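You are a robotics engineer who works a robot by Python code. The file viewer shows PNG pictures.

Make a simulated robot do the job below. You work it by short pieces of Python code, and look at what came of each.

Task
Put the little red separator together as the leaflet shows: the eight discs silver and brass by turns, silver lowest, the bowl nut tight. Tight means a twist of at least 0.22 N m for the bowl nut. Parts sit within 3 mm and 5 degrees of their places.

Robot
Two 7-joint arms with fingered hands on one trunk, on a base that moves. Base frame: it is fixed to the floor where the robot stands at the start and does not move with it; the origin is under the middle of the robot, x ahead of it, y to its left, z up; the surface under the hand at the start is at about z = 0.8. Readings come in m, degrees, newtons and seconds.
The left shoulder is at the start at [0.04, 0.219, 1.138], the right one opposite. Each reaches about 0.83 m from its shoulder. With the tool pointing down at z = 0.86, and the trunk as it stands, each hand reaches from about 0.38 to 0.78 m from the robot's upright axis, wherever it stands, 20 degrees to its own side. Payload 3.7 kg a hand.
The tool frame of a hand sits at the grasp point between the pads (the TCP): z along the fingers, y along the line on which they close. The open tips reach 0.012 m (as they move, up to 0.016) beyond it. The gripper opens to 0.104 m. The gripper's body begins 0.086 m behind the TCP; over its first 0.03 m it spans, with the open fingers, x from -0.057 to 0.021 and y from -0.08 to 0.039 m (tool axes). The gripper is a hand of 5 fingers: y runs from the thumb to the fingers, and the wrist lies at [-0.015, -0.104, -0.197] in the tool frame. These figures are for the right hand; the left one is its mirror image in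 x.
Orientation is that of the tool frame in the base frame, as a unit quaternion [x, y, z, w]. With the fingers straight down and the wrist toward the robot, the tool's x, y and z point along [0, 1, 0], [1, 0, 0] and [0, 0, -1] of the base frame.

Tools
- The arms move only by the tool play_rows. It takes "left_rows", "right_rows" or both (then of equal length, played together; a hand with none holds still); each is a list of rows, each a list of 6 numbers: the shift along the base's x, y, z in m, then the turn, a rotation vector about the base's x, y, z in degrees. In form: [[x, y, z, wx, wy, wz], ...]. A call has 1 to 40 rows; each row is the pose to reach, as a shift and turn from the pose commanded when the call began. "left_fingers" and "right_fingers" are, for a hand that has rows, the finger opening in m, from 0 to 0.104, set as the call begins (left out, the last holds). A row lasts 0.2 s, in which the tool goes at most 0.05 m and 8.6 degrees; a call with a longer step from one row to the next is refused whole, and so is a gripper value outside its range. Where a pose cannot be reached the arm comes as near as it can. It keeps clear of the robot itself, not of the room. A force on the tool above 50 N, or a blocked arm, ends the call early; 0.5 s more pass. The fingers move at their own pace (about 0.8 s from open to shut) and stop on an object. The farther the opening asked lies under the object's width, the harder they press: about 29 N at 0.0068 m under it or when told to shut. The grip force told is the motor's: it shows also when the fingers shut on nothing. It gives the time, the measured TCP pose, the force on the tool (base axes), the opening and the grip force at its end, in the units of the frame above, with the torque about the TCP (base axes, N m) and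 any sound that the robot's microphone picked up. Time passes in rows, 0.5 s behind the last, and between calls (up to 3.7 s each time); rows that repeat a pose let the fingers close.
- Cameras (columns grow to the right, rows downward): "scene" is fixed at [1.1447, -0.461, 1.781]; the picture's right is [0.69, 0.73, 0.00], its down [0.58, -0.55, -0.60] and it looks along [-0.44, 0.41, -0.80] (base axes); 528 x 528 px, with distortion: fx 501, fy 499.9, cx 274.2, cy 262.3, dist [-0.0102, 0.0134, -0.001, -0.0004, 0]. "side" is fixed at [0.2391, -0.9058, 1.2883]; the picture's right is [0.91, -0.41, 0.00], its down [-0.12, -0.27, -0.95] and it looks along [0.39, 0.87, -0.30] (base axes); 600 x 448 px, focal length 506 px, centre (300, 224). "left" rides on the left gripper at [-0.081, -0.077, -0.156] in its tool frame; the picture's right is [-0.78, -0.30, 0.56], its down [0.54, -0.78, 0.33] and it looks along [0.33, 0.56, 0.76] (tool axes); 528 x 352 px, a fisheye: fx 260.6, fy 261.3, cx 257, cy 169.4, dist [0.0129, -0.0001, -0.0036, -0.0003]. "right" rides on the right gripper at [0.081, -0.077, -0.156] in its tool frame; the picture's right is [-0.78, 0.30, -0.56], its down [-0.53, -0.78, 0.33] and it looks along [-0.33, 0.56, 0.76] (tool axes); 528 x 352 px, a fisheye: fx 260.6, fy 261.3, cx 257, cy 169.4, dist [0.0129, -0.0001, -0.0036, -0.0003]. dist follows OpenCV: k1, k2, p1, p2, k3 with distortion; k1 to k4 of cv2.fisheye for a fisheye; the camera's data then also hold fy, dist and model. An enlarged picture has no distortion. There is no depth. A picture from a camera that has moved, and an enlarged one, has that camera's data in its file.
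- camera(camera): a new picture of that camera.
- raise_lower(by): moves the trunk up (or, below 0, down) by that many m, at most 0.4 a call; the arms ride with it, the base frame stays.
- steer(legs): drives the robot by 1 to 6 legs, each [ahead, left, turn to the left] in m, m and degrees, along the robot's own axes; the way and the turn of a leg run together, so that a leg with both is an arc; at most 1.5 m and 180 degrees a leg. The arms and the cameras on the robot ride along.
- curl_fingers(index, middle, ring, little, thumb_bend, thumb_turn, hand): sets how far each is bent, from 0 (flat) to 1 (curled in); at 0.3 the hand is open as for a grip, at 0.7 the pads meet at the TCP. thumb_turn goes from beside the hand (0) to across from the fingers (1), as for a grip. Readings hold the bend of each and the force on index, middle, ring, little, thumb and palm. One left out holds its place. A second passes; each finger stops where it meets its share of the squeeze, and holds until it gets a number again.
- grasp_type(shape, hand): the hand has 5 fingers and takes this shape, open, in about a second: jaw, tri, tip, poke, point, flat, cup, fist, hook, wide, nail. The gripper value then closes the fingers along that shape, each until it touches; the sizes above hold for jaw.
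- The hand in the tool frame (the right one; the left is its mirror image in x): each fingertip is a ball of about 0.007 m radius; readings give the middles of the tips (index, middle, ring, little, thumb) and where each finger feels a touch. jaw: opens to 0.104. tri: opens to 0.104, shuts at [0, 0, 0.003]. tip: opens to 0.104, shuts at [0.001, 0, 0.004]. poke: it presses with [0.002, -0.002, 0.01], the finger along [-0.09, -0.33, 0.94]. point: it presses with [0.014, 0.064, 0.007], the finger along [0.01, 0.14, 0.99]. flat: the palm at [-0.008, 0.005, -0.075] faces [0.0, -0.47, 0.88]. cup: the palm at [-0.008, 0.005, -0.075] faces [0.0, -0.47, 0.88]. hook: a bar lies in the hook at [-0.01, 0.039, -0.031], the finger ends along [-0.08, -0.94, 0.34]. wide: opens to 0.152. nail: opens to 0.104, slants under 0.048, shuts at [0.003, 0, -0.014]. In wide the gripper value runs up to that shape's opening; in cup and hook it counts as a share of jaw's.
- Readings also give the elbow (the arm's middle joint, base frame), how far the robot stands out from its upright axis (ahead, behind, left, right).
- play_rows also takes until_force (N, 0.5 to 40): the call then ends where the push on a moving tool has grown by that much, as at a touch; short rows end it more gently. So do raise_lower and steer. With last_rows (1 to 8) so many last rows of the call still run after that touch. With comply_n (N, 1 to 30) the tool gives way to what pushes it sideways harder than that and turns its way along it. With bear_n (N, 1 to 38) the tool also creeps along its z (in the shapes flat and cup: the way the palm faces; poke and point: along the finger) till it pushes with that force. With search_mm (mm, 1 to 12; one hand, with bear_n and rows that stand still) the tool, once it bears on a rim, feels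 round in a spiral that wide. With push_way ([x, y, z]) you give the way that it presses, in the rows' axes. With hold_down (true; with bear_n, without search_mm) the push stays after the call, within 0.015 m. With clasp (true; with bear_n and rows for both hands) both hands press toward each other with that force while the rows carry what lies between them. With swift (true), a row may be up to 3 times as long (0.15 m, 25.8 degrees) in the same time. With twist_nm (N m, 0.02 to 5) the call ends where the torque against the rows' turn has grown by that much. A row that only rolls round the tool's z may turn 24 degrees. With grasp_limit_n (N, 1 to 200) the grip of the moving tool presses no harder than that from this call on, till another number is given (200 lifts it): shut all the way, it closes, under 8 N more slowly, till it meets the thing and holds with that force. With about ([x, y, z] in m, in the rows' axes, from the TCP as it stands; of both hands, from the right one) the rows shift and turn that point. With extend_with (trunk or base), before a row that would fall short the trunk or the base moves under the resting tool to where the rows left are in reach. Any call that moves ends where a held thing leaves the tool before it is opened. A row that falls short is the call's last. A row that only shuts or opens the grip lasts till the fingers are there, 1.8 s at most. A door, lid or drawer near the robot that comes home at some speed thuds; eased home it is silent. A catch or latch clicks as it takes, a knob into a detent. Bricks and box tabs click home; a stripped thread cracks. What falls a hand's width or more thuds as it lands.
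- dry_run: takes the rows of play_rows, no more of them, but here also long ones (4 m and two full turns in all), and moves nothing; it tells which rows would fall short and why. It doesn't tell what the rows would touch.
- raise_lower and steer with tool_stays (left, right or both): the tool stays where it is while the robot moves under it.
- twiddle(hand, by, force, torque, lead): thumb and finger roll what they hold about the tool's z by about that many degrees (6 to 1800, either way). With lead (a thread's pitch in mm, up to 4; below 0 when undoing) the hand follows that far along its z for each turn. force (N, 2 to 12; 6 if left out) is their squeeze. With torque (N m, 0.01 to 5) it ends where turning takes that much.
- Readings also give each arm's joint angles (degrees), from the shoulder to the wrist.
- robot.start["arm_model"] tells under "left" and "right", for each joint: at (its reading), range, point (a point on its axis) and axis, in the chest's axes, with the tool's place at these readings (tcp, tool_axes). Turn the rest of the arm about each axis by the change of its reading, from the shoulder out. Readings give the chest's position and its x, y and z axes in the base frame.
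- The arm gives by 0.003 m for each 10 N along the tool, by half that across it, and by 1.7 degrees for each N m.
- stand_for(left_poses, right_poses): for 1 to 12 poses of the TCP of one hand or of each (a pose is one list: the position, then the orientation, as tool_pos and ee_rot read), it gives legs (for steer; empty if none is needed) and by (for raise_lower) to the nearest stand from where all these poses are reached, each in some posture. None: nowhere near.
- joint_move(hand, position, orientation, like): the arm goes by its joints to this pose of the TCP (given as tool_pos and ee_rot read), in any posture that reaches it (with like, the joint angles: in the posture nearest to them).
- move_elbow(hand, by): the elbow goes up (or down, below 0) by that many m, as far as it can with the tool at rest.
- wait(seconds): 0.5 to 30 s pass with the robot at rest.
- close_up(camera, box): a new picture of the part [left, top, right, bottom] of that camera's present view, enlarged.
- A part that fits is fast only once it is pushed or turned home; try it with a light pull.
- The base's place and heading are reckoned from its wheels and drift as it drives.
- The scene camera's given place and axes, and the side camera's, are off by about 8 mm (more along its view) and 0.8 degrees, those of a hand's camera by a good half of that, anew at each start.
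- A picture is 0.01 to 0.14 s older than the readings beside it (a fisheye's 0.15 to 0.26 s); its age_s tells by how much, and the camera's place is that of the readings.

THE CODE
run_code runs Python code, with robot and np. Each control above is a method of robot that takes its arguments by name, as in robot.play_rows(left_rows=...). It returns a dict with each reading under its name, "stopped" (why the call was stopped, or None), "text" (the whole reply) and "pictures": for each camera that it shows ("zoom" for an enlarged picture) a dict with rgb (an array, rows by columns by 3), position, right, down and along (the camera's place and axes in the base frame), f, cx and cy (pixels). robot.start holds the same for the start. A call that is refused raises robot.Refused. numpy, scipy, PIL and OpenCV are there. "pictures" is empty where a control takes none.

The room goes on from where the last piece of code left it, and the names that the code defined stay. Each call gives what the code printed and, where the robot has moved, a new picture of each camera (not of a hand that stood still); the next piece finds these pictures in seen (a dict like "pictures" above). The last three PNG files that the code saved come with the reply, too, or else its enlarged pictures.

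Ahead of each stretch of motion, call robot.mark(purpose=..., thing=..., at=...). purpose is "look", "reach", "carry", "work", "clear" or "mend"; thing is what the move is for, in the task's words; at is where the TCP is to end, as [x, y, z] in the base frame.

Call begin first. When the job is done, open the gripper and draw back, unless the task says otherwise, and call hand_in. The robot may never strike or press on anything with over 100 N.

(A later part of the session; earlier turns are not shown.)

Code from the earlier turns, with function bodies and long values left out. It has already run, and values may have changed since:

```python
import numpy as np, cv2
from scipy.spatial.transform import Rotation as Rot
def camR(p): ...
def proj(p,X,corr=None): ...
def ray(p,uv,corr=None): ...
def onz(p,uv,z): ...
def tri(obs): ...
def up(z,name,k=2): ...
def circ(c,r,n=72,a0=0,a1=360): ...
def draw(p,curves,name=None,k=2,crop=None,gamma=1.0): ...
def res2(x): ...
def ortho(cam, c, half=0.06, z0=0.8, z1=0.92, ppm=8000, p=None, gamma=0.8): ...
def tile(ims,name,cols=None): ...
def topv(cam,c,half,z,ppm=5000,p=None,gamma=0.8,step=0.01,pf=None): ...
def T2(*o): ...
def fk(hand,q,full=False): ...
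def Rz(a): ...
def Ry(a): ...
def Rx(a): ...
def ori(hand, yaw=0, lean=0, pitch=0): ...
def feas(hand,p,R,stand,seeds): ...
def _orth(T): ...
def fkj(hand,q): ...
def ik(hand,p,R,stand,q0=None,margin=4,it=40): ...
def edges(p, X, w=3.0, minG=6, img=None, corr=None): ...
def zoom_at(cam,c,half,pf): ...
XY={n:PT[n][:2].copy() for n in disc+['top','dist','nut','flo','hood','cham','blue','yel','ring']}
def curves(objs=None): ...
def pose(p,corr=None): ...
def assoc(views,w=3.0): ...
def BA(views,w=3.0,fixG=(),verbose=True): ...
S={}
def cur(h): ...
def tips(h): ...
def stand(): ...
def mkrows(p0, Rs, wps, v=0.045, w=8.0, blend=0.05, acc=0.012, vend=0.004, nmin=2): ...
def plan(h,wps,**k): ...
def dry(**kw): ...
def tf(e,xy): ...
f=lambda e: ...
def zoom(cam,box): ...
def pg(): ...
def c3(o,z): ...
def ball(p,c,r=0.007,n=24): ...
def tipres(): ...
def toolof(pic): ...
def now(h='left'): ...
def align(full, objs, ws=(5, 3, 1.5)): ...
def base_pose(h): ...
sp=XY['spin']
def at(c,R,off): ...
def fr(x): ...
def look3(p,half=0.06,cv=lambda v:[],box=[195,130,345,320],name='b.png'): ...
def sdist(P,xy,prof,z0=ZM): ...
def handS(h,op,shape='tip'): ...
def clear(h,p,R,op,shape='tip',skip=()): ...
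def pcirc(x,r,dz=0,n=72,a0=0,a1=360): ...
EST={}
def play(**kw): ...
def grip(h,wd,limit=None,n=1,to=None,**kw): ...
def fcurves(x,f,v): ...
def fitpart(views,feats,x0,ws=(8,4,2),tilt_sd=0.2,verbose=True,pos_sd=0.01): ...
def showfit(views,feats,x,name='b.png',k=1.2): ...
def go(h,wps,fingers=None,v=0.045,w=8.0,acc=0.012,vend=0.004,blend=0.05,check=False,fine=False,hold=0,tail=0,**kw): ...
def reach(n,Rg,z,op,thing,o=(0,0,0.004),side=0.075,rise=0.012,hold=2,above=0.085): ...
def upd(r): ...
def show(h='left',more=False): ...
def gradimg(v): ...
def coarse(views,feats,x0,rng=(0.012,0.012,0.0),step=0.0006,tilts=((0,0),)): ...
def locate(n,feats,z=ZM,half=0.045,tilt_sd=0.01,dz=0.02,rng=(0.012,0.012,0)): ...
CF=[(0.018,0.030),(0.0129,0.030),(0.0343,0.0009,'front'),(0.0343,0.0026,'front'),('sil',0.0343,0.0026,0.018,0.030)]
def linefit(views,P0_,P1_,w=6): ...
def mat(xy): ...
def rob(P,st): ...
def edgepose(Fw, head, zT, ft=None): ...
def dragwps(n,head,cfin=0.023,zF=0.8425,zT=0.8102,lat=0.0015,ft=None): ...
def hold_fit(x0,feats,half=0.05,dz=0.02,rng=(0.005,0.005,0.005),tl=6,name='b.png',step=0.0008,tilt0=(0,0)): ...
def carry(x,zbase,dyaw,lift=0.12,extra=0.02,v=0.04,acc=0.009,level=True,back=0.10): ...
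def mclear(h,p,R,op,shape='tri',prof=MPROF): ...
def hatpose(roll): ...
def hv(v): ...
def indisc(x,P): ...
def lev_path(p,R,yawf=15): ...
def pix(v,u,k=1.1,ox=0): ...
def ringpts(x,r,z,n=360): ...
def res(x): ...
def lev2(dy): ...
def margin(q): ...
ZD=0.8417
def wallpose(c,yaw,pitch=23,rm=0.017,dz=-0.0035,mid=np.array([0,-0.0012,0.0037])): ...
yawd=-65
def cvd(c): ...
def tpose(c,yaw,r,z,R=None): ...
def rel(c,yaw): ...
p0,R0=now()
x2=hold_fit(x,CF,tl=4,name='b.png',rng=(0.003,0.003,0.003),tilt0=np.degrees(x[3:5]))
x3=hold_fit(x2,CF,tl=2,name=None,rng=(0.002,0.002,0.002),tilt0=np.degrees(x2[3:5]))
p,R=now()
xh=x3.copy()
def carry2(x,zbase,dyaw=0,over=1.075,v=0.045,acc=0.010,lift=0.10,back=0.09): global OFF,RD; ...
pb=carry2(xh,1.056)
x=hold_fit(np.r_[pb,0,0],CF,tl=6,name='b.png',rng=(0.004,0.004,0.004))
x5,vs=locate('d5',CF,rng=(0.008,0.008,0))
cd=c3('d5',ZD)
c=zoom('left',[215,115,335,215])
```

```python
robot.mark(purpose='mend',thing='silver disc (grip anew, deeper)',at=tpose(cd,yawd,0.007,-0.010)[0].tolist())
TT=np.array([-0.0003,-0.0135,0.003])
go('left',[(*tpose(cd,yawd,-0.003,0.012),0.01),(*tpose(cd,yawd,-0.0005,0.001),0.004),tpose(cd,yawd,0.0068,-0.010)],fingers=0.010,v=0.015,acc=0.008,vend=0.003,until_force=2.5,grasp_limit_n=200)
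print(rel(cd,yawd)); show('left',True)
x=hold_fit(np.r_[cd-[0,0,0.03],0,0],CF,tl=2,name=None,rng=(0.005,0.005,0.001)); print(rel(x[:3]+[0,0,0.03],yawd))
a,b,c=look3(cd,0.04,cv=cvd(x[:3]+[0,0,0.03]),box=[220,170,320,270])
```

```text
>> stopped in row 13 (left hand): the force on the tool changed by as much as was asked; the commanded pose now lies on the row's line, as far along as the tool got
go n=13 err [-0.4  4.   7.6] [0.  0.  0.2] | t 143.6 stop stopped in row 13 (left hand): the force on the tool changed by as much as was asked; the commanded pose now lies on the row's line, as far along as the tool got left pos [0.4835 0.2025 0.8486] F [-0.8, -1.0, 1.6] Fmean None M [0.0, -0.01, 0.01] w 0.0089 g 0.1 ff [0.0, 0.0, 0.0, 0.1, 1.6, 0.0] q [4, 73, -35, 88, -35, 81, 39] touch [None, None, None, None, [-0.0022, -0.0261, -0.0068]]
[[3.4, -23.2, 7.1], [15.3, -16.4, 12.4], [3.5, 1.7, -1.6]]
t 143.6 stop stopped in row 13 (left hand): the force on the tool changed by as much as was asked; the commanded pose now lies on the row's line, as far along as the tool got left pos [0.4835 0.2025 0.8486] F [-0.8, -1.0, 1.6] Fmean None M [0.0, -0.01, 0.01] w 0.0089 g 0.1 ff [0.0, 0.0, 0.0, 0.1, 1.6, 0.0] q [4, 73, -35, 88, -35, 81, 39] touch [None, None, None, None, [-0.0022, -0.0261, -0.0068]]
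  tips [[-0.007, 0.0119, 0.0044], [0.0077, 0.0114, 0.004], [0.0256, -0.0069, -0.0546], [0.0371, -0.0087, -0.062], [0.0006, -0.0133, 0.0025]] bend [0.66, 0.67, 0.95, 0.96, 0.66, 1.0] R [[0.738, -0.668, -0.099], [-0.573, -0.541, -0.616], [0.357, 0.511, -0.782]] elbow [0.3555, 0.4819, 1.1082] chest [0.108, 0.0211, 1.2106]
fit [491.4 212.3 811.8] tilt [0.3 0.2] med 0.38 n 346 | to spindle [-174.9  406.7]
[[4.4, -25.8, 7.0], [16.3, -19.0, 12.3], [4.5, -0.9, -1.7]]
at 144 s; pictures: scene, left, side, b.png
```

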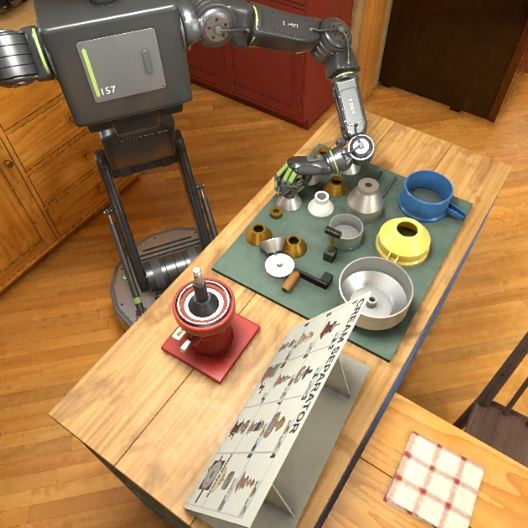

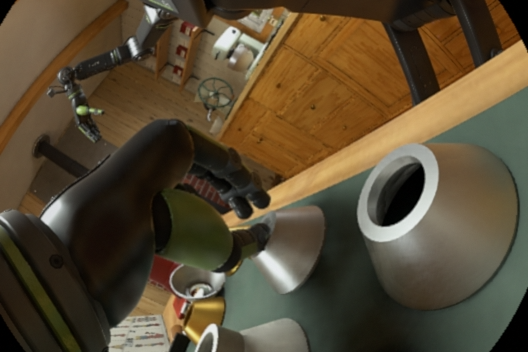

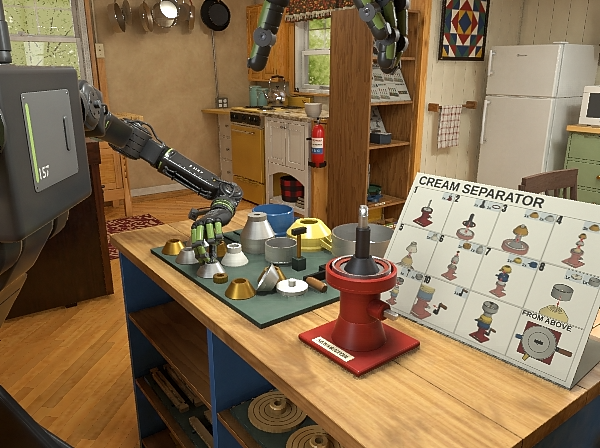

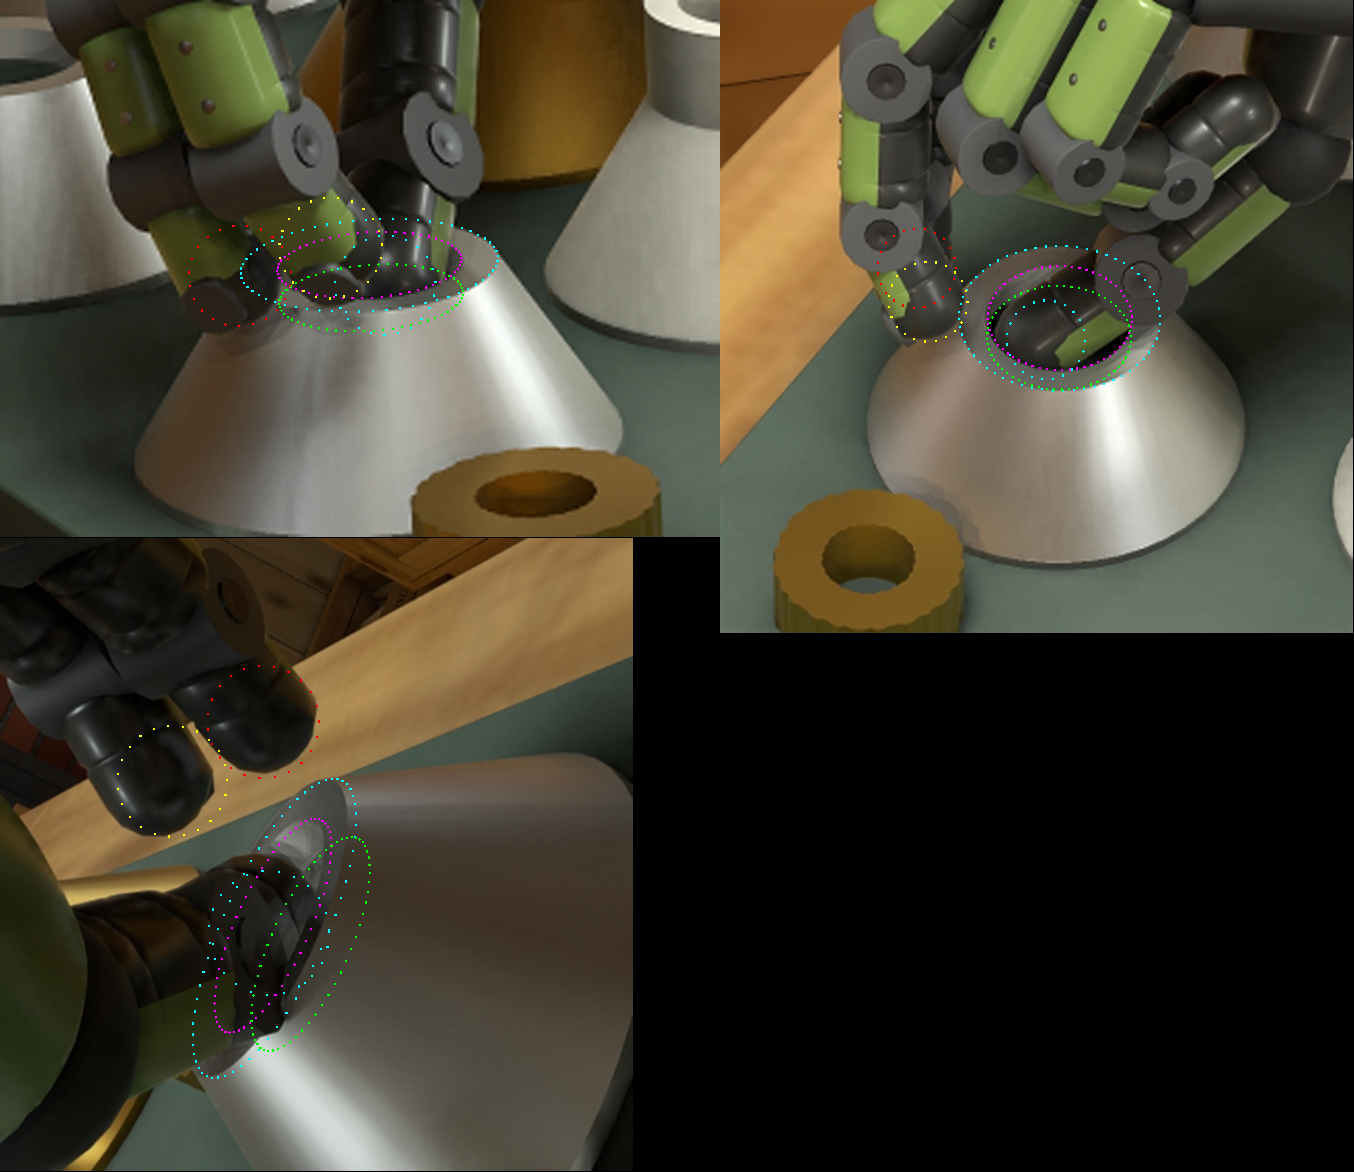

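```python
import types
def gnames(co):
    s=set(co.co_names)
    for k in co.co_consts:
        if isinstance(k,types.CodeType): s|=gnames(k)
    return s
used={}
for n_,f_ in list(globals().items()):
    if isinstance(f_,types.FunctionType):
        for g_ in gnames(f_.__code__):
            if g_ in globals() and not isinstance(globals()[g_],(types.FunctionType,types.ModuleType,type)): used.setdefault(g_,[]).append(n_)
print({k:v[:5] for k,v in used.items()})
print(R0.round(3))
for n_ in('d3','top','d4','d1','d2'):
    x_,_=locate(n_,CF if n_!='top' else [(0.0343,0.0009,'front')],rng=(0.004,0.004,0)); print(n_,XY[n_].round(4))
```

```text
{'CORR': ['pose', 'BA'], 'TP': ['pose', 'BA'], 'SHOT': ['pose', 'BA', 'align'], 'ra': ['res'], 'a': ['res'], 'ta': ['res'], 'b': ['res'], 'c': ['res'], 'rb': ['res'], 'tb': ['res'], 'rc': ['res'], 'names': ['res2'], 'disc': ['res2'], 'P0': ['ortho', 'topv'], 'full': ['topv', 'ringpts', 'sdist'], 'Z': ['T2'], 'AM': ['fk', 'fkj'], 'T': ['fk', 'ik', 'fkj', 'BA', 'tips'], 'R0': ['ori'], '_A': ['ik', 'fkj'], 'S': ['stand', 'upd', 'cur', 'tips', 'show'], '_T': ['fkj'], 'FE': ['curves', 'assoc'], 'G': ['curves', 'assoc', 'BA', 'pg', 'align'], 'XY': ['curves', 'assoc', 'BA', 'pg', 'c3'], 'NA': ['assoc'], 'EXTRA': ['BA'], 'robot': ['play', 'dry', '_zoom0', 'now', 'go'], 'EST': ['play', 'go', '_go1'], 'PF': ['_upd0', 'now', 'look3', '_upd1', 'locate'], 'TIPOBS': ['tipres'], 'CT': ['toolof'], 'x': ['align', 'fitpart', 'edgepose'], 'obsr': ['fr'], 'ZM': ['clear'], 'ONMAT': ['clear'], 'PROF': ['clear'], 'sp': ['carry', 'mclear', 'carry2'], 'nx': ['mat', 'dragwps'], 'E0': ['mat'], 'ny': ['mat'], 'y': ['hatpose', 'lev_path'], 'axd': ['hatpose'], 'TOP': ['lev_path', 'lev2'], 'Qd': ['lev_path', 'lev2'], 'xd': ['lev2'], 'R': ['lev2'], 'off': ['lev2'],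 'Rd': ['lev2'], 'u': ['lev2'], 'RNG': ['margin'], 'TT': ['tpose'], 'OFF': ['carry2'], 'RD': ['carry2']}
[[ 0.906  0.389  0.169]
 [ 0.424 -0.835 -0.351]
 [ 0.004  0.39  -0.921]]
fit [459.3 319.6 811.8] tilt [-0.1  0. ] med 0.51 n 236 | to spindle [-207.  514.]
d3 [0.4593 0.3198]
fit [562.3 261.2 812. ] tilt [ 0.3 -0.2] med 0.27 n 61 | to spindle [-103.9  455.7]
top [0.5634 0.2599]
fit [541.2 341.9 811.8] tilt [0.1 0.2] med 0.36 n 341 | to spindle [-125.1  536.4]
d4 [0.5413 0.3419]
fit [437.3 401.6 811.8] tilt [0.  0.1] med 0.43 n 328 | to spindle [-229.   596.1]
d1 [0.4372 0.4018]
fit [508.1 430.5 812. ] tilt [ 0.  -0.1] med 0.75 n 203 | to spindle [-158.2  625. ]
d2 [0.5083 0.4309]
at 144 s; pictures: 557_zoom.png, 558_zoom.png, 559_zoom.png
```

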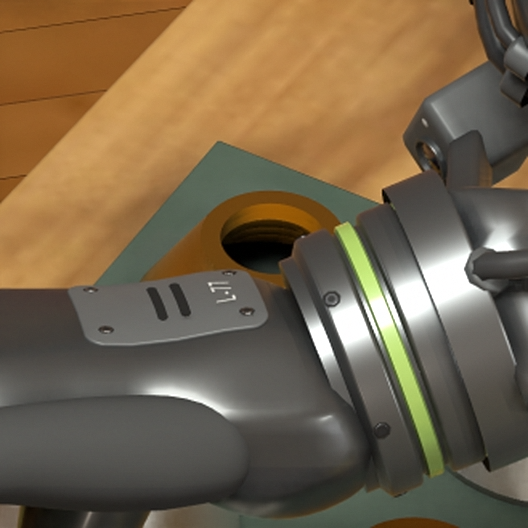

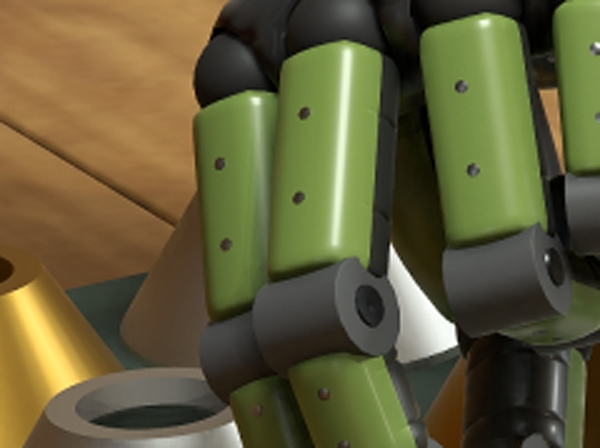

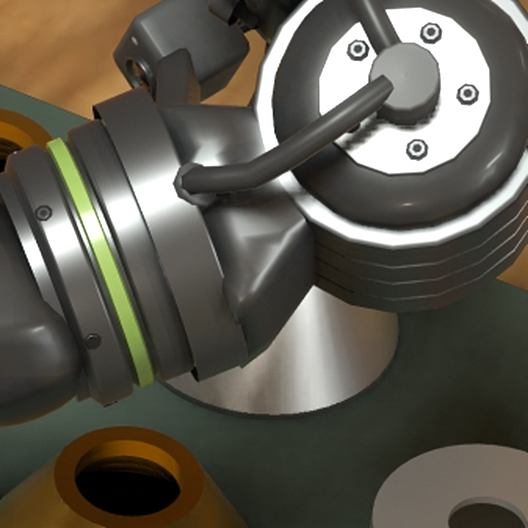

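```python
R0=np.array([[0,1,0],[1,0,0],[0,0,-1.]]); print(ori('left',-65,0,23).round(3))
assert abs(ori('left',-65,0,23)[2,1]-0.391)<0.01 and abs(ori('left',-65,0,23)[0,0]-0.906)<0.01
import copy
KEEP={k:copy.deepcopy(globals()[k]) for k in('R0','sp','nx','ny','E0','ZM','CT','TOP','ZD','RNG')}
def guard():
    for k,v in KEEP.items(): assert np.allclose(globals()[k],v),k
_go2=go
def go(*a_,**k_):
    guard(); return _go2(*a_,**k_)
XY['d5']=x[:2].copy(); cd=c3('d5',ZD); yawd=-80; ud=Rz(yawd)@[1,0,0]
p,R=now(); Rg=ori('left',yawd,0,23); tb_=p+R@TT
Rm=Rot.from_rotvec(0.5*Rot.from_matrix(Rg@R.T).as_rotvec()).as_matrix()@R
go('left',[(cd+[0,0,0.001]+ud*0.001-Rm@TT,Rm,0.002),(*tpose(cd,yawd,0.001,-0.001),0.003),tpose(cd,yawd,0.0068,-0.010)],v=0.015,acc=0.004,vend=0.003,until_force=2.5,check=True)
print(rel(cd,yawd)); show('left',True)
x=hold_fit(np.r_[cd-[0,0,0.03],0,0],CF,tl=2,name=None,rng=(0.005,0.005,0.001)); print(rel(x[:3]+[0,0,0.03],yawd))
a,b,c=look3(cd,0.04,cv=cvd(x[:3]+[0,0,0.03]),box=[220,170,320,270])
```

```text
[[ 0.906  0.389  0.165]
 [ 0.423 -0.834 -0.354]
 [ 0.     0.391 -0.921]]
Traceback (most recent call last):
  File "code96", line 14, in <module>
    go('left',[(cd+[0,0,0.001]+ud*0.001-Rm@TT,Rm,0.002),(*tpose(cd,yawd,0.001,-0.001),0.003),tpose(cd,yawd,0.0068,-0.010)],v=0.015,acc=0.004,vend=0.003,until_force=2.5,check=True)
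    ~~^^^^^^^^^^^^^^^^^^^^^^^^^^^^^^^^^^^^^^^^^^^^^^^^^^^^^^^^^^^^^^^^^^^^^^^^^^^^^^^^^^^^^^^^^^^^^^^^^^^^^^^^^^^^^^^^^^^^^^^^^^^^^^^^^^^^^^^^^^^^^^^^^^^^^^^^^^^^^^^^^^^^^^^^^^^^^
  File "code96", line 10, in go
    guard(); return _go2(*a_,**k_)
    ~~~~~^^
  File "code96", line 7, in guard
    for k,v in KEEP.items(): assert np.allclose(globals()[k],v),k
                                    ~~~~~~~~~~~^^^^^^^^^^^^^^^^
TypeError: unsupported operand type(s) for -: 'dict' and 'dict'
at 144 s; pictures: none, as the robot has not moved
```

```python
KEEP.pop('CT')
go('left',[(cd+[0,0,0.001]+ud*0.001-Rm@TT,Rm,0.002),(*tpose(cd,yawd,0.001,-0.001),0.003),tpose(cd,yawd,0.0068,-0.010)],v=0.015,acc=0.004,vend=0.003,until_force=2.5,check=True)
print(rel(cd,yawd)); show('left',True)
x=hold_fit(np.r_[cd-[0,0,0.03],0,0],CF,tl=2,name=None,rng=(0.005,0.005,0.001)); print(rel(x[:3]+[0,0,0.03],yawd))
a,b,c=look3(cd,0.04,cv=cvd(x[:3]+[0,0,0.03]),box=[220,170,320,270])
```

```text
>> stopped in row 12 (left hand): the force on the tool changed by as much as was asked; the commanded pose now lies on the row's line, as far along as the tool got
go n=12 err [-0.8  3.9  2.6] [-0.1  0.1 -0.5] | t 146.6 stop stopped in row 12 (left hand): the force on the tool changed by as much as was asked; the commanded pose now lies on the row's line, as far along as the tool got left pos [0.494  0.1984 0.8423] F [-0.4, -0.1, 1.6] Fmean None M [0.09, 0.0, 0.0] w 0.0099 g 0.0 ff [0.1, 0.0, 0.0, 0.1, 2.4, 0.0] q [-15, 94, -39, 112, 14, 30, 36] touch [None, None, None, None, [0.0002, -0.0275, -0.01]]
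[[26.7, -6.9, 1.2], [26.2, 7.8, 1.4], [2.9, 0.8, -6.9]]
t 146.6 stop stopped in row 12 (left hand): the force on the tool changed by as much as was asked; the commanded pose now lies on the row's line, as far along as the tool got left pos [0.494  0.1984 0.8423] F [-0.4, -0.1, 1.6] Fmean None M [0.09, 0.0, 0.0] w 0.0099 g 0.0 ff [0.1, 0.0, 0.0, 0.1, 2.4, 0.0] q [-15, 94, -39, 112, 14, 30, 36] touch [None, None, None, None, [0.0002, -0.0275, -0.01]]
  tips [[-0.007, 0.0119, 0.0044], [0.0077, 0.0114, 0.004], [0.0256, -0.0069, -0.0546], [0.0371, -0.0087, -0.062], [0.0006, -0.0133, 0.0025]] bend [0.66, 0.67, 0.95, 0.96, 0.66, 1.0] R [[0.986, 0.153, 0.064], [0.166, -0.907, -0.386], [-0.001, 0.392, -0.92]] elbow [0.3549, 0.4992, 1.2182] chest [0.1079, 0.0212, 1.2106]
fit [492.9 214.3 811.9] tilt [ 0.4 -0.2] med 0.48 n 311 | to spindle [-173.4  408.7]
[[28.5, -8.8, 1.0], [28.0, 5.9, 1.1], [4.6, -1.0, -7.2]]
at 147 s; pictures: scene, left, side, b.png
```

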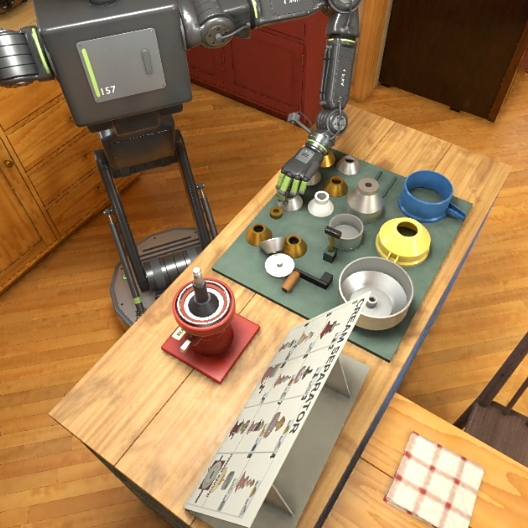

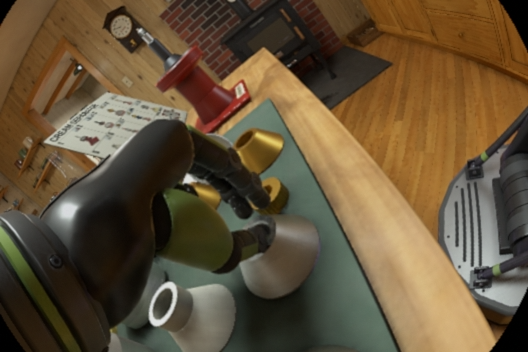

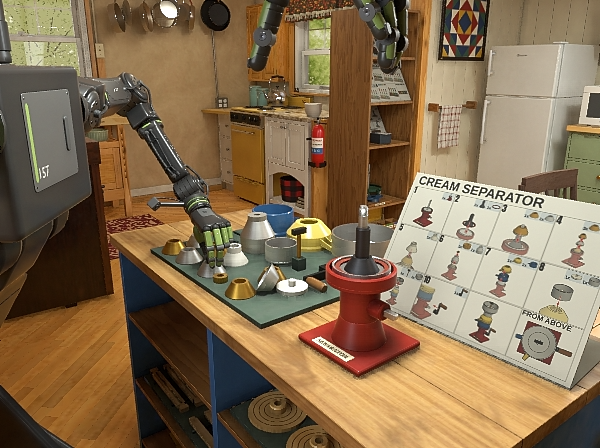

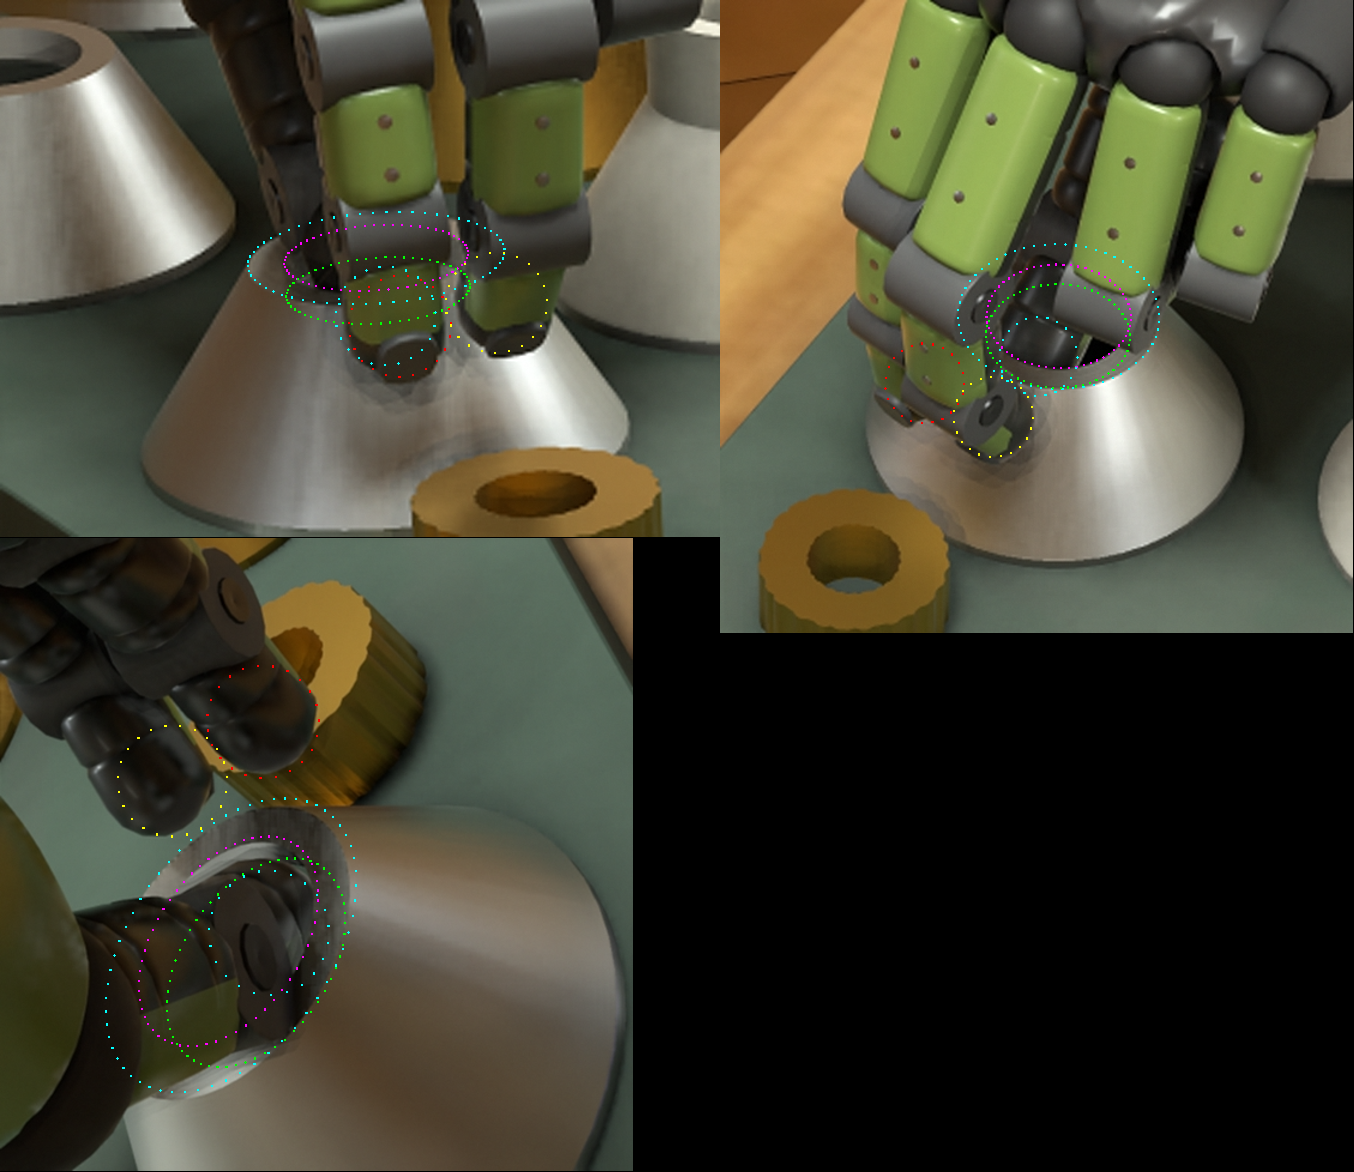

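```python
d=ud*0.0042+[0,0,-0.0028]
play(left_rows=[[*map(float,d*0.6),0,0,0],[*map(float,d),0,0,0]],until_force=3.5); now(); show('left')
x=hold_fit(x,CF,tl=2,name=None,rng=(0.004,0.004,0.001)); print(rel(x[:3]+[0,0,0.03],yawd))
if rel(x[:3]+[0,0,0.03],yawd)[2][2]<-8.8:
    grip('left',0.0,limit=6)
    x=hold_fit(x,CF,tl=4,name=None,rng=(0.004,0.004,0.002)); print(rel(x[:3]+[0,0,0.03],yawd)); print(indisc(x,tips('left')[[0,1,4]]))
a,b,c=look3(cd,0.04,cv=lambda v:[ringpts(x,r_,z_,60) for r_,z_ in[(.018,.03),(.0129,.03),(.0343,.0009)]]+[ball(v,t) for t in tips('left')[[0,1,4]]],box=[220,170,320,270])
```

```text
>> stopped in row 2 (left hand): the force on the tool changed by as much as was asked; the commanded pose now lies on the row's line, as far along as the tool got
t 147.7 stop stopped in row 2 (left hand): the force on the tool changed by as much as was asked; the commanded pose now lies on the row's line, as far along as the tool got left pos [0.4942 0.1961 0.841 ] F [0.5, 0.3, 1.3] Fmean None M [0.07, -0.02, 0.04] w 0.0073 g 0.1 ff [0.1, 0.1, 0.1, 0.0, 3.0, 0.1] q [-15, 94, -39, 112, 14, 29, 36] touch [None, None, None, None, [-0.0002, -0.0286, -0.0115]]
fit [493.7 212.2 811.9] tilt [ 0.5 -0.2] med 0.44 n 306 | to spindle [-172.6  406.7]
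[[28.6, -9.2, -0.3], [28.0, 5.5, -0.2], [4.7, -1.7, -8.4]]
at 148 s; pictures: scene, side, b.png
```

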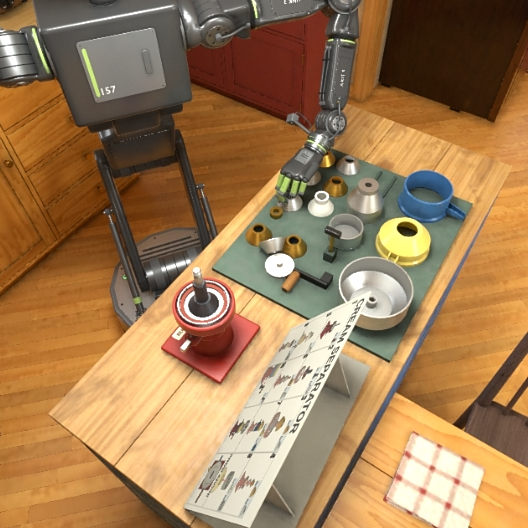

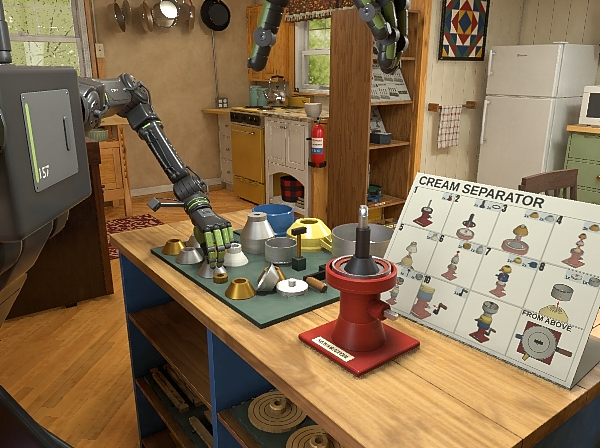

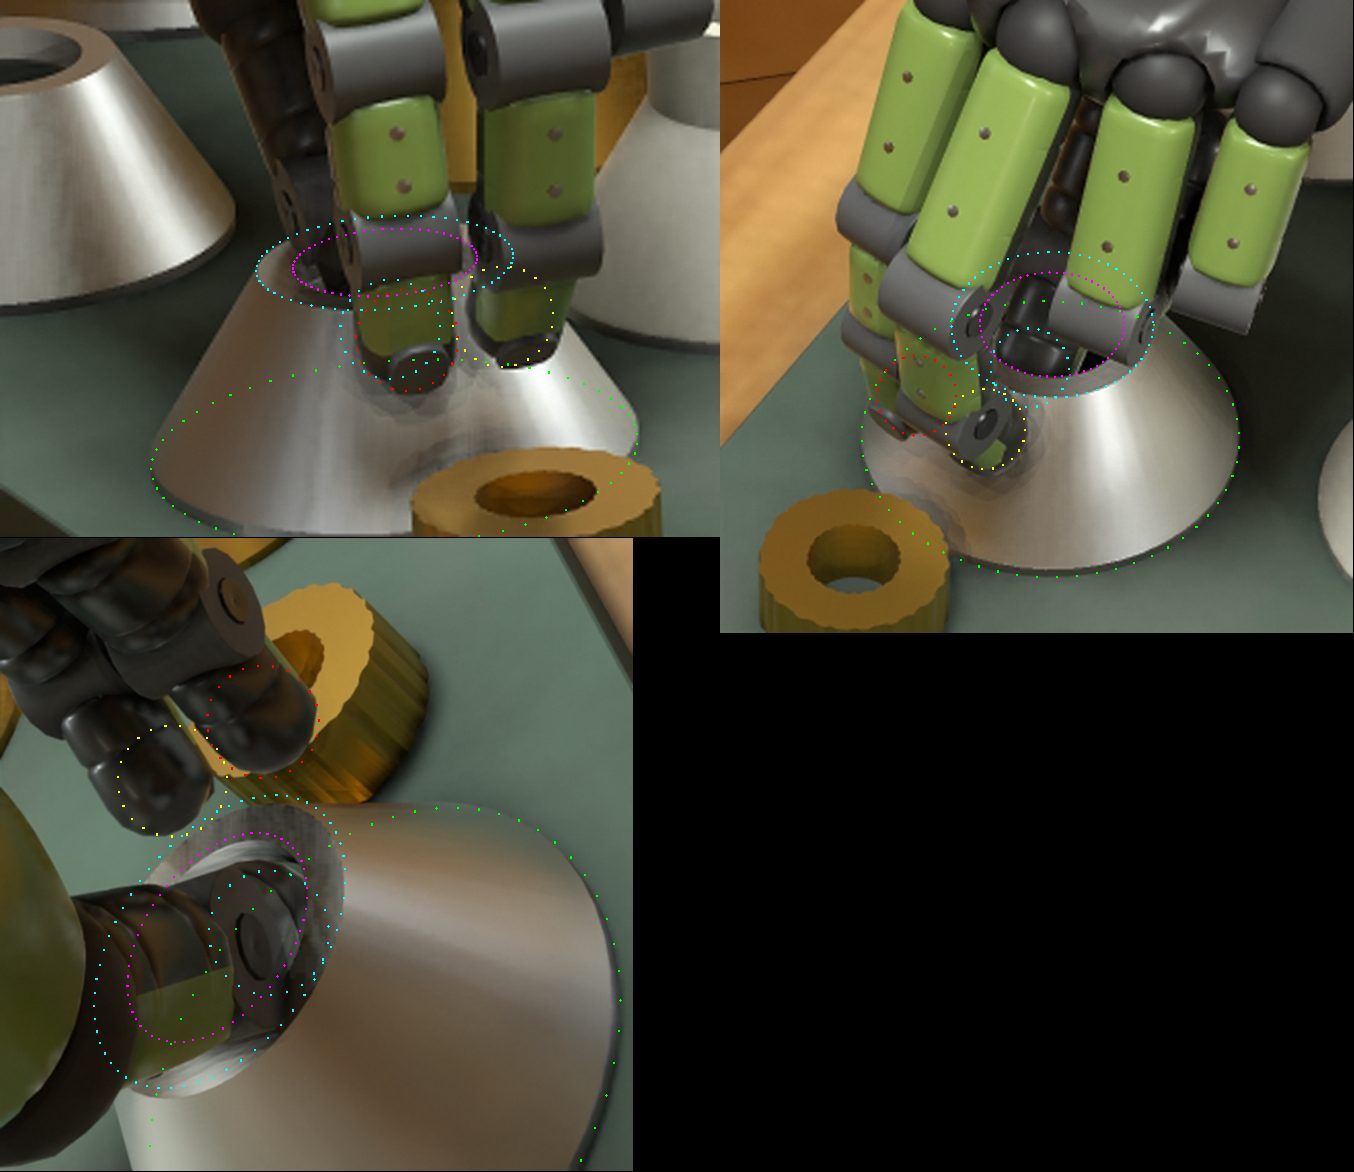

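```python
d=np.array([0,0,-0.001])
r=play(left_rows=[[*map(float,d),0,0,0]]*3,left_fingers=0.0,grasp_limit_n=6); pA,RA=now(); show('left',True)
x=hold_fit(x,CF,tl=4,name=None,rng=(0.004,0.004,0.002)); print(indisc(x,tips('left')[[0,1,4]])); print(indisc(x,np.array([t for t in S['left_touch'] if t])@RA.T+pA))
robot.mark(purpose='carry',thing='silver disc',at=[*map(float,sp+ud[:2]*0.016),1.08])
play(left_rows=[[0,0,0.004,0,0,0],[0,0,0.009,0,0,0],[0,0,0.012,0,0,0]]); p,R=now(); show('left',True)
x2=hold_fit(np.r_[x[:3]+p-pA,0,0],CF,tl=8,name='b.png',rng=(0.005,0.005,0.005)); print(indisc(x2,tips('left')[[0,1,4]])); print(indisc(x2,np.array([t for t in S['left_touch'] if t])@R.T+p))
```

```text
t 148.8 stop None left pos [0.4945 0.1952 0.839 ] F [0.1, -0.5, 1.3] Fmean [0.69, 0.04, 2.74] M [-0.01, -0.02, -0.04] w 0.0004 g 5.9 ff [3.3, 3.7, 0.1, 0.0, 6.0, 0.0] q [-15, 93, -39, 112, 13, 29, 36] touch [[-0.006, 0.0008, 0.0048], [0.0074, 0.0024, 0.004], None, None, [-0.0001, -0.0054, 0.0008]]
  tips [[-0.0087, 0.0066, 0.0041], [0.0088, 0.0068, 0.0039], [0.0241, -0.0066, -0.0573], [0.0349, -0.008, -0.0648], [0.0013, -0.0103, 0.0028]] bend [0.7, 0.7, 0.97, 0.98, 0.69, 1.0] R [[0.985, 0.162, 0.067], [0.175, -0.905, -0.387], [-0.002, 0.393, -0.92]] elbow [0.3552, 0.5014, 1.2145] chest [0.1078, 0.0214, 1.2106]
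fit [493.1 211.9 812. ] tilt [ 0.4 -0.1] med 0.51 n 308 | to spindle [-173.2  406.3]
[[  26.2 -102.8   26. ]
 [  25.3  -63.2   26.2]
 [   8.1  -81.5   20.4]]
[[  20.5 -101.4   23.1]
 [  21.1  -63.7   24.4]
 [  11.9  -87.7   24.2]]
t 149.8 stop None left pos [0.4924 0.196  0.851 ] F [0.2, 0.0, -0.4] Fmean None M [0.01, 0.0, -0.02] w 0.0001 g 5.8 ff [3.6, 3.2, 0.0, 0.0, 7.1, 0.0] q [-14, 96, -40, 113, 17, 29, 34] touch [[-0.006, 0.0021, 0.0048], [0.0059, 0.0018, 0.0054], None, None, [0.0001, -0.0055, 0.0016]]
  tips [[-0.0079, 0.0065, 0.0038], [0.008, 0.0074, 0.0041], [0.0252, -0.0055, -0.0648], [0.0365, -0.0071, -0.0697], [-0.0003, -0.01, 0.0033]] bend [0.69, 0.7, 1.0, 1.0, 0.69, 1.0] R [[0.984, 0.164, 0.066], [0.177, -0.905, -0.386], [-0.003, 0.392, -0.92]] elbow [0.3584, 0.4982, 1.2286] chest [0.1079, 0.0212, 1.2106]
fit [491.9 212.6 823.9] tilt [ 1.2 -0.2] med 0.55 n 339 | to spindle [-174.4  407. ]
[[  25.4 -103.4   26.8]
 [  24.9  -66.5   26.7]
 [   8.5  -98.    20.4]]
[[  21.4 -102.7   24.1]
 [  20.   -69.5   23.3]
 [  11.7  -90.7   23.8]]
at 150 s; pictures: scene, left, side, b.png
```

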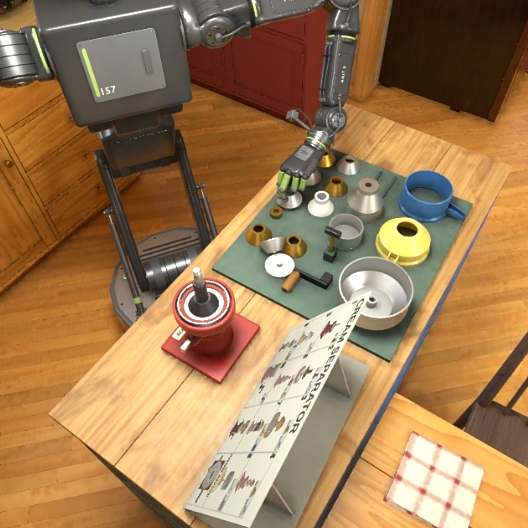

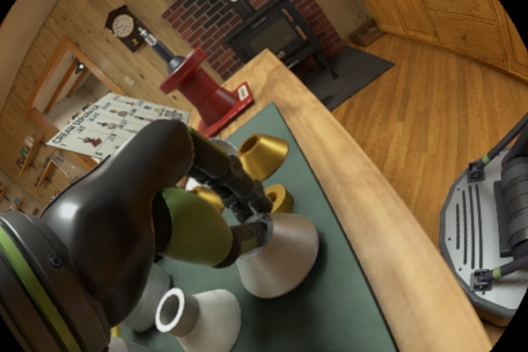

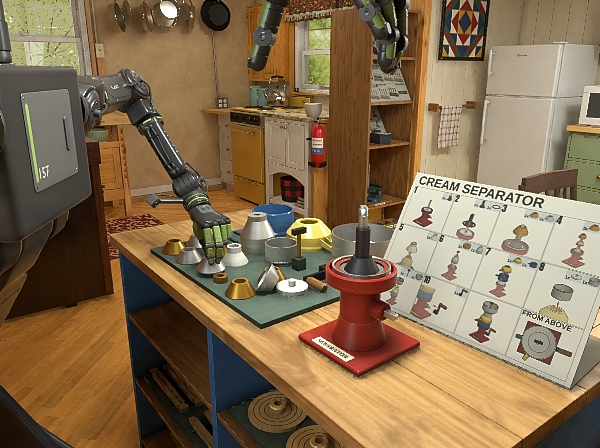

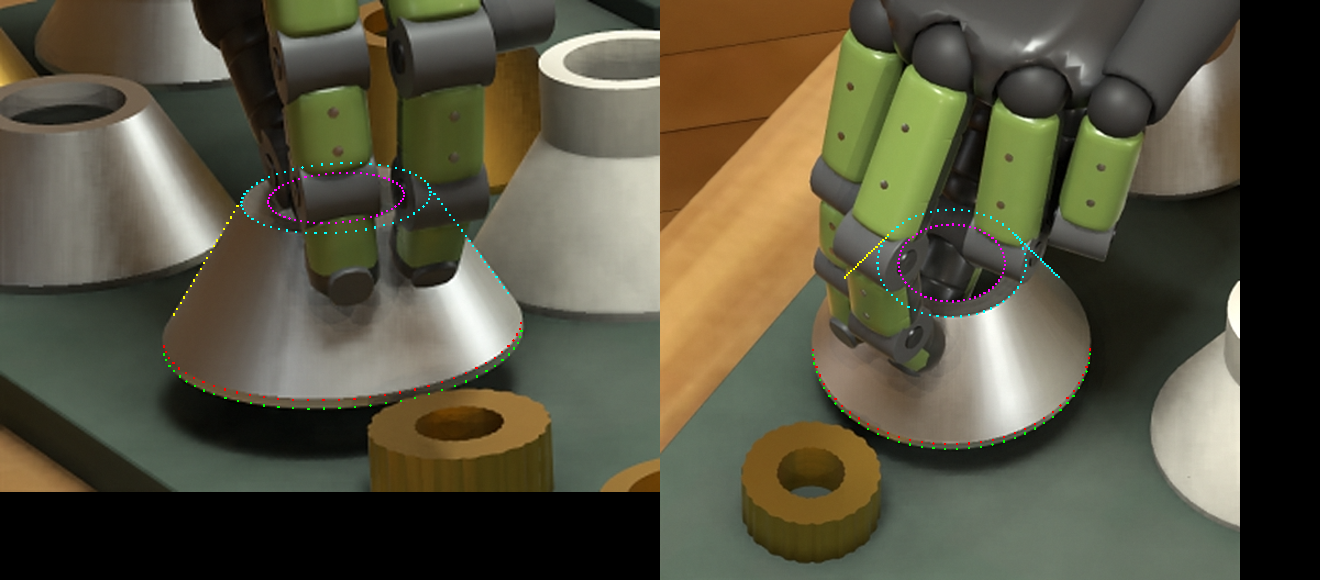

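```python
def polysdf(P,V):
    # P (...,2), V (n,2) closed polygon -> signed distance, outward normal
    A=V; B=np.roll(V,-1,0); E=B-A; W=P[...,None,:]-A
    t=np.clip((W*E).sum(-1)/(E*E).sum(-1),0,1); D=W-t[...,None]*E; d2=(D*D).sum(-1); i=d2.argmin(-1)
    Dm=np.take_along_axis(D,i[...,None,None],-2)[...,0,:]; d=np.sqrt((Dm*Dm).sum(-1))+1e-9
    py=P[...,None,1]; cond=((A[:,1]>py)!=(B[:,1]>py))&(P[...,None,0]<E[:,0]*(py-A[:,1])/(E[:,1]+1e-12)+A[:,0])
    sg=np.where(cond.sum(-1)%2==1,-1.,1.); return d*sg,Dm/d[...,None]*sg[...,None]
DV=np.array([(12.9,25),(12.9,30),(18,30),(34.3,2.6),(34.3,0.9),(32.8,0.9),(18.5,25)])*1e-3
SV=np.array([(-30.9,-113.6),(-16.2,-87.6),(-12.3,-86),(-12.3,-39.1),(-8.4,-35.6),(-8,-35.6),(-8,-4),(-6,0),(6,0),(8,-4),(8,-35.6),(8.4,-35.6),(12.3,-39.1),(12.3,-86),(16.2,-87.6),(30.9,-113.6)])*1e-3
def relsim(tilt,offx,gap,opn,spd,mu,mum=0.4,m=0.026,Tend=0.55,dt=1e-4,trace=False):
    N=len(tilt); zc=0.0179; I=m*0.0198**2
    th=np.radians(tilt).astype(float)     # >0: far side up
    def rot(a,P): c_,s_=np.cos(a)[:,None],np.sin(a)[:,None]; return np.stack([c_*P[...,0]-s_*P[...,1],s_*P[...,0]+c_*P[...,1]],-1)
    sl=np.radians(46); ax=np.array([-np.sin(sl),np.cos(sl)]); tb=np.array([.0083,.0204])
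    TH=tb+np.linspace(0,0.03,16)[:,None]*ax; fb=np.array([[.0238,.0267]]); ydir=np.array([[np.cos(.40),np.sin(.40)]])
    sh=np.c_[offx,gap+0.0095]-rot(th,np.tile(tb,(N,1,1)))[:,0]
    THw=rot(th,np.tile(TH,(N,1,1)))+sh[:,None]; FBw=rot(th,np.tile(fb,(N,1,1)))+sh[:,None]; yd=rot(th,np.tile(ydir,(N,1,1)))
    X=rot(th,np.tile([0,zc],(N,1,1)))[:,0]+sh; V=np.zeros((N,2)); W=np.zeros(N); DVv=np.r_[DV,DV*[-1,1]]-[0,zc]; SVv=SV[3:13]
    nc=3+len(DVv)+len(SVv); ts=np.zeros((N,nc)); kk=np.r_[2500,1500,3000,np.full(nc-3,15000.)]; mus=np.c_[np.tile(mu[:,None],(1,3)),np.full((N,nc-3),mum)]
    ar=np.arange(N); mx=np.zeros(N); tr=[]
    for it in range(int(Tend/dt)):
        t=it*dt; o=np.minimum(spd*max(t-0.03,0),opn/2); ov=np.where((o<opn/2)&(t>0.03),spd,0)
        Tw=THw-yd*o[:,None,None]; Fw=FBw+yd*o[:,None,None]
        L=rot(-th,np.concatenate([Tw,Fw,np.tile(SVv,(N,1,1))],1)-X[:,None])+[0,zc]
        Lt=L[:,:16]; d1,n1=polysdf(Lt,DV); d2,n2=polysdf(Lt*[-1,1],DV); n2=n2*[-1,1]; i1=d1.argmin(1); i2=d2.argmin(1)
        lf=L[:,16]; rr=np.hypot(lf[:,0],.0083); d3,n3=polysdf(np.c_[rr,lf[:,1]],DV); n3=n3*np.c_[lf[:,0]/rr,np.ones(N)]
        Ls=L[:,17:]; sg=np.stack([np.sign(Ls[...,0]),np.ones(Ls.shape[:2])],-1); d4,n4=polysdf(Ls*sg,DV); n4=n4*sg
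        Pw=rot(th,np.tile(DVv,(N,1,1)))+X[:,None]; d5,n5=polysdf(Pw,SV)
        nh=-rot(th,np.stack([n1[ar,i1],n2[ar,i2],n3],1)); dh=np.c_[d1[ar,i1],d2[ar,i2],d3]
        Ph=np.stack([Tw[ar,i1],Tw[ar,i2],Fw[:,0]],1)+nh*dh[...,None]
        pen=np.c_[np.array([.007,.0068,.007])-dh,-d5,-d4]; n=np.concatenate([nh,n5,-rot(th,n4)],1); P=np.concatenate([Ph,Pw,np.tile(SVv,(N,1,1))],1)
        vo=np.zeros((N,nc,2)); vo[:,:2]=-yd*ov[:,None,None]; vo[:,2:3]=yd*ov[:,None,None]
        r_=P-X[:,None]; vr=V[:,None]+W[:,None,None]*np.stack([-r_[...,1],r_[...,0]],-1)-vo; tg=np.stack([-n[...,1],n[...,0]],-1)
        vn=(vr*n).sum(-1); vt=(vr*tg).sum(-1); on=pen>0; cc=1.2*np.sqrt(kk*m)
        fn=np.where(on,np.maximum(kk*pen-cc*vn,0),0); ts=np.where(on,ts+vt*dt,0); ft=-kk*ts-cc*0.5*vt; cap=mus*fn
        ftc=np.clip(ft,-cap,cap); ts=np.where(abs(ft)>cap,np.clip(ts,-cap/kk,cap/kk),ts)
        F=n*fn[...,None]+tg*ftc[...,None]; V+=(F.sum(1)/m+[0,-9.81])*dt; W+=(r_[...,0]*F[...,1]-r_[...,1]*F[...,0]).sum(1)/I*dt
        X+=V*dt; th=th+W*dt; mx=np.maximum(mx,abs(th))
        if trace and it%100==0: tr.append((t,X.copy(),th.copy(),Tw.copy(),Fw.copy()))
    top=rot(th,np.tile([0,0.03-zc],(N,1,1)))[:,0]+X
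    return top,np.degrees(th),np.degrees(mx),tr
import itertools,time
cs=np.array(list(itertools.product([0,-10,-20],[0.002,0.005,0.008,0.011],[0.002],[0.010,0.02],[0.065],[0.4,0.8])))
t0=time.time(); top,thf,mx,_=relsim(*cs.T); print(time.time()-t0)
for c_,t_,a_,m_ in zip(cs,top,thf,mx): print(c_[[0,1,3,5]],(t_*1e3).round(0),round(a_),round(m_))
```

```text
26.086169004440308
[0.    0.002 0.01  0.4  ] [ -0. -81.] 0 31
[0.    0.002 0.01  0.8  ] [  2. -38.] -18 31
[0.    0.002 0.02  0.4  ] [ -0. -81.] 0 31
[0.    0.002 0.02  0.8  ] [  2. -38.] -18 31
[0.    0.005 0.01  0.4  ] [  2. -38.] -18 30
[0.    0.005 0.01  0.8  ] [  2. -38.] -18 30
[0.    0.005 0.02  0.4  ] [  2. -38.] -18 30
[0.    0.005 0.02  0.8  ] [  2. -38.] -18 30
[0.    0.008 0.01  0.4  ] [  3. -39.] -27 29
[0.    0.008 0.01  0.8  ] [  3. -39.] -27 29
[0.    0.008 0.02  0.4  ] [  3. -39.] -27 29
[0.    0.008 0.02  0.8  ] [  3. -39.] -27 29
[0.    0.011 0.01  0.4  ] [ -0. -81.] 1 30
[0.    0.011 0.01  0.8  ] [ -0. -81.] 1 30
[0.    0.011 0.02  0.4  ] [ -0. -81.] 1 30
[0.    0.011 0.02  0.8  ] [ -0. -81.] 1 30
[-1.e+01  2.e-03  1.e-02  4.e-01] [ -0. -81.] 1 38
[-1.e+01  2.e-03  1.e-02  8.e-01] [  2. -39.] -20 30
[-1.e+01  2.e-03  2.e-02  4.e-01] [ -0. -81.] 1 38
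[-1.e+01  2.e-03  2.e-02  8.e-01] [  2. -39.] -20 30
[-1.e+01  5.e-03  1.e-02  4.e-01] [ -3. -39.] 25 29
[-1.e+01  5.e-03  1.e-02  8.e-01] [ -3. -39.] 24 30
[-1.e+01  5.e-03  2.e-02  4.e-01] [ -3. -39.] 25 29
[-1.e+01  5.e-03  2.e-02  8.e-01] [ -3. -39.] 24 30
[-1.e+01  8.e-03  1.e-02  4.e-01] [ -3. -39.] 26 29
[-1.e+01  8.e-03  1.e-02  8.e-01] [ -3. -39.] 27 29
[-1.e+01  8.e-03  2.e-02  4.e-01] [ -3. -39.] 26 29
[-1.e+01  8.e-03  2.e-02  8.e-01] [ -3. -39.] 27 29
[-10.      0.011   0.01    0.4  ] [  1. -39.] -18 20
[-10.      0.011   0.01    0.8  ] [  3. -39.] -28 29
[-10.      0.011   0.02    0.4  ] [  1. -39.] -18 20
[-10.      0.011   0.02    0.8  ] [  3. -39.] -28 29
[-2.e+01  2.e-03  1.e-02  4.e-01] [  3. -39.] -26 29
[-2.e+01  2.e-03  1.e-02  8.e-01] [  3. -39.] -26 29
[-2.e+01  2.e-03  2.e-02  4.e-01] [  3. -39.] -26 29
[-2.e+01  2.e-03  2.e-02  8.e-01] [  3. -39.] -26 29
[-2.e+01  5.e-03  1.e-02  4.e-01] [  0. -81.] -1 30
[-2.e+01  5.e-03  1.e-02  8.e-01] [  0. -81.] -1 30
[-2.e+01  5.e-03  2.e-02  4.e-01] [  0. -81.] -1 30
[-2.e+01  5.e-03  2.e-02  8.e-01] [  0. -81.] -1 30
[-2.e+01  8.e-03  1.e-02  4.e-01] [ -3. -39.] 27 29
[-2.e+01  8.e-03  1.e-02  8.e-01] [ -0. -81.] 0 26
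[-2.e+01  8.e-03  2.e-02  4.e-01] [ -3. -39.] 27 29
[-2.e+01  8.e-03  2.e-02  8.e-01] [ -0. -81.] 0 26
[-2.0e+01  1.1e-02  1.0e-02  4.0e-01] [  3. -39.] -29 29
[-2.0e+01  1.1e-02  1.0e-02  8.0e-01] [  3. -39.] -28 28
[-2.0e+01  1.1e-02  2.0e-02  4.0e-01] [  3. -39.] -29 29
[-2.0e+01  1.1e-02  2.0e-02  8.0e-01] [  3. -39.] -28 28
at 150 s; pictures: none, as the robot has not moved
```

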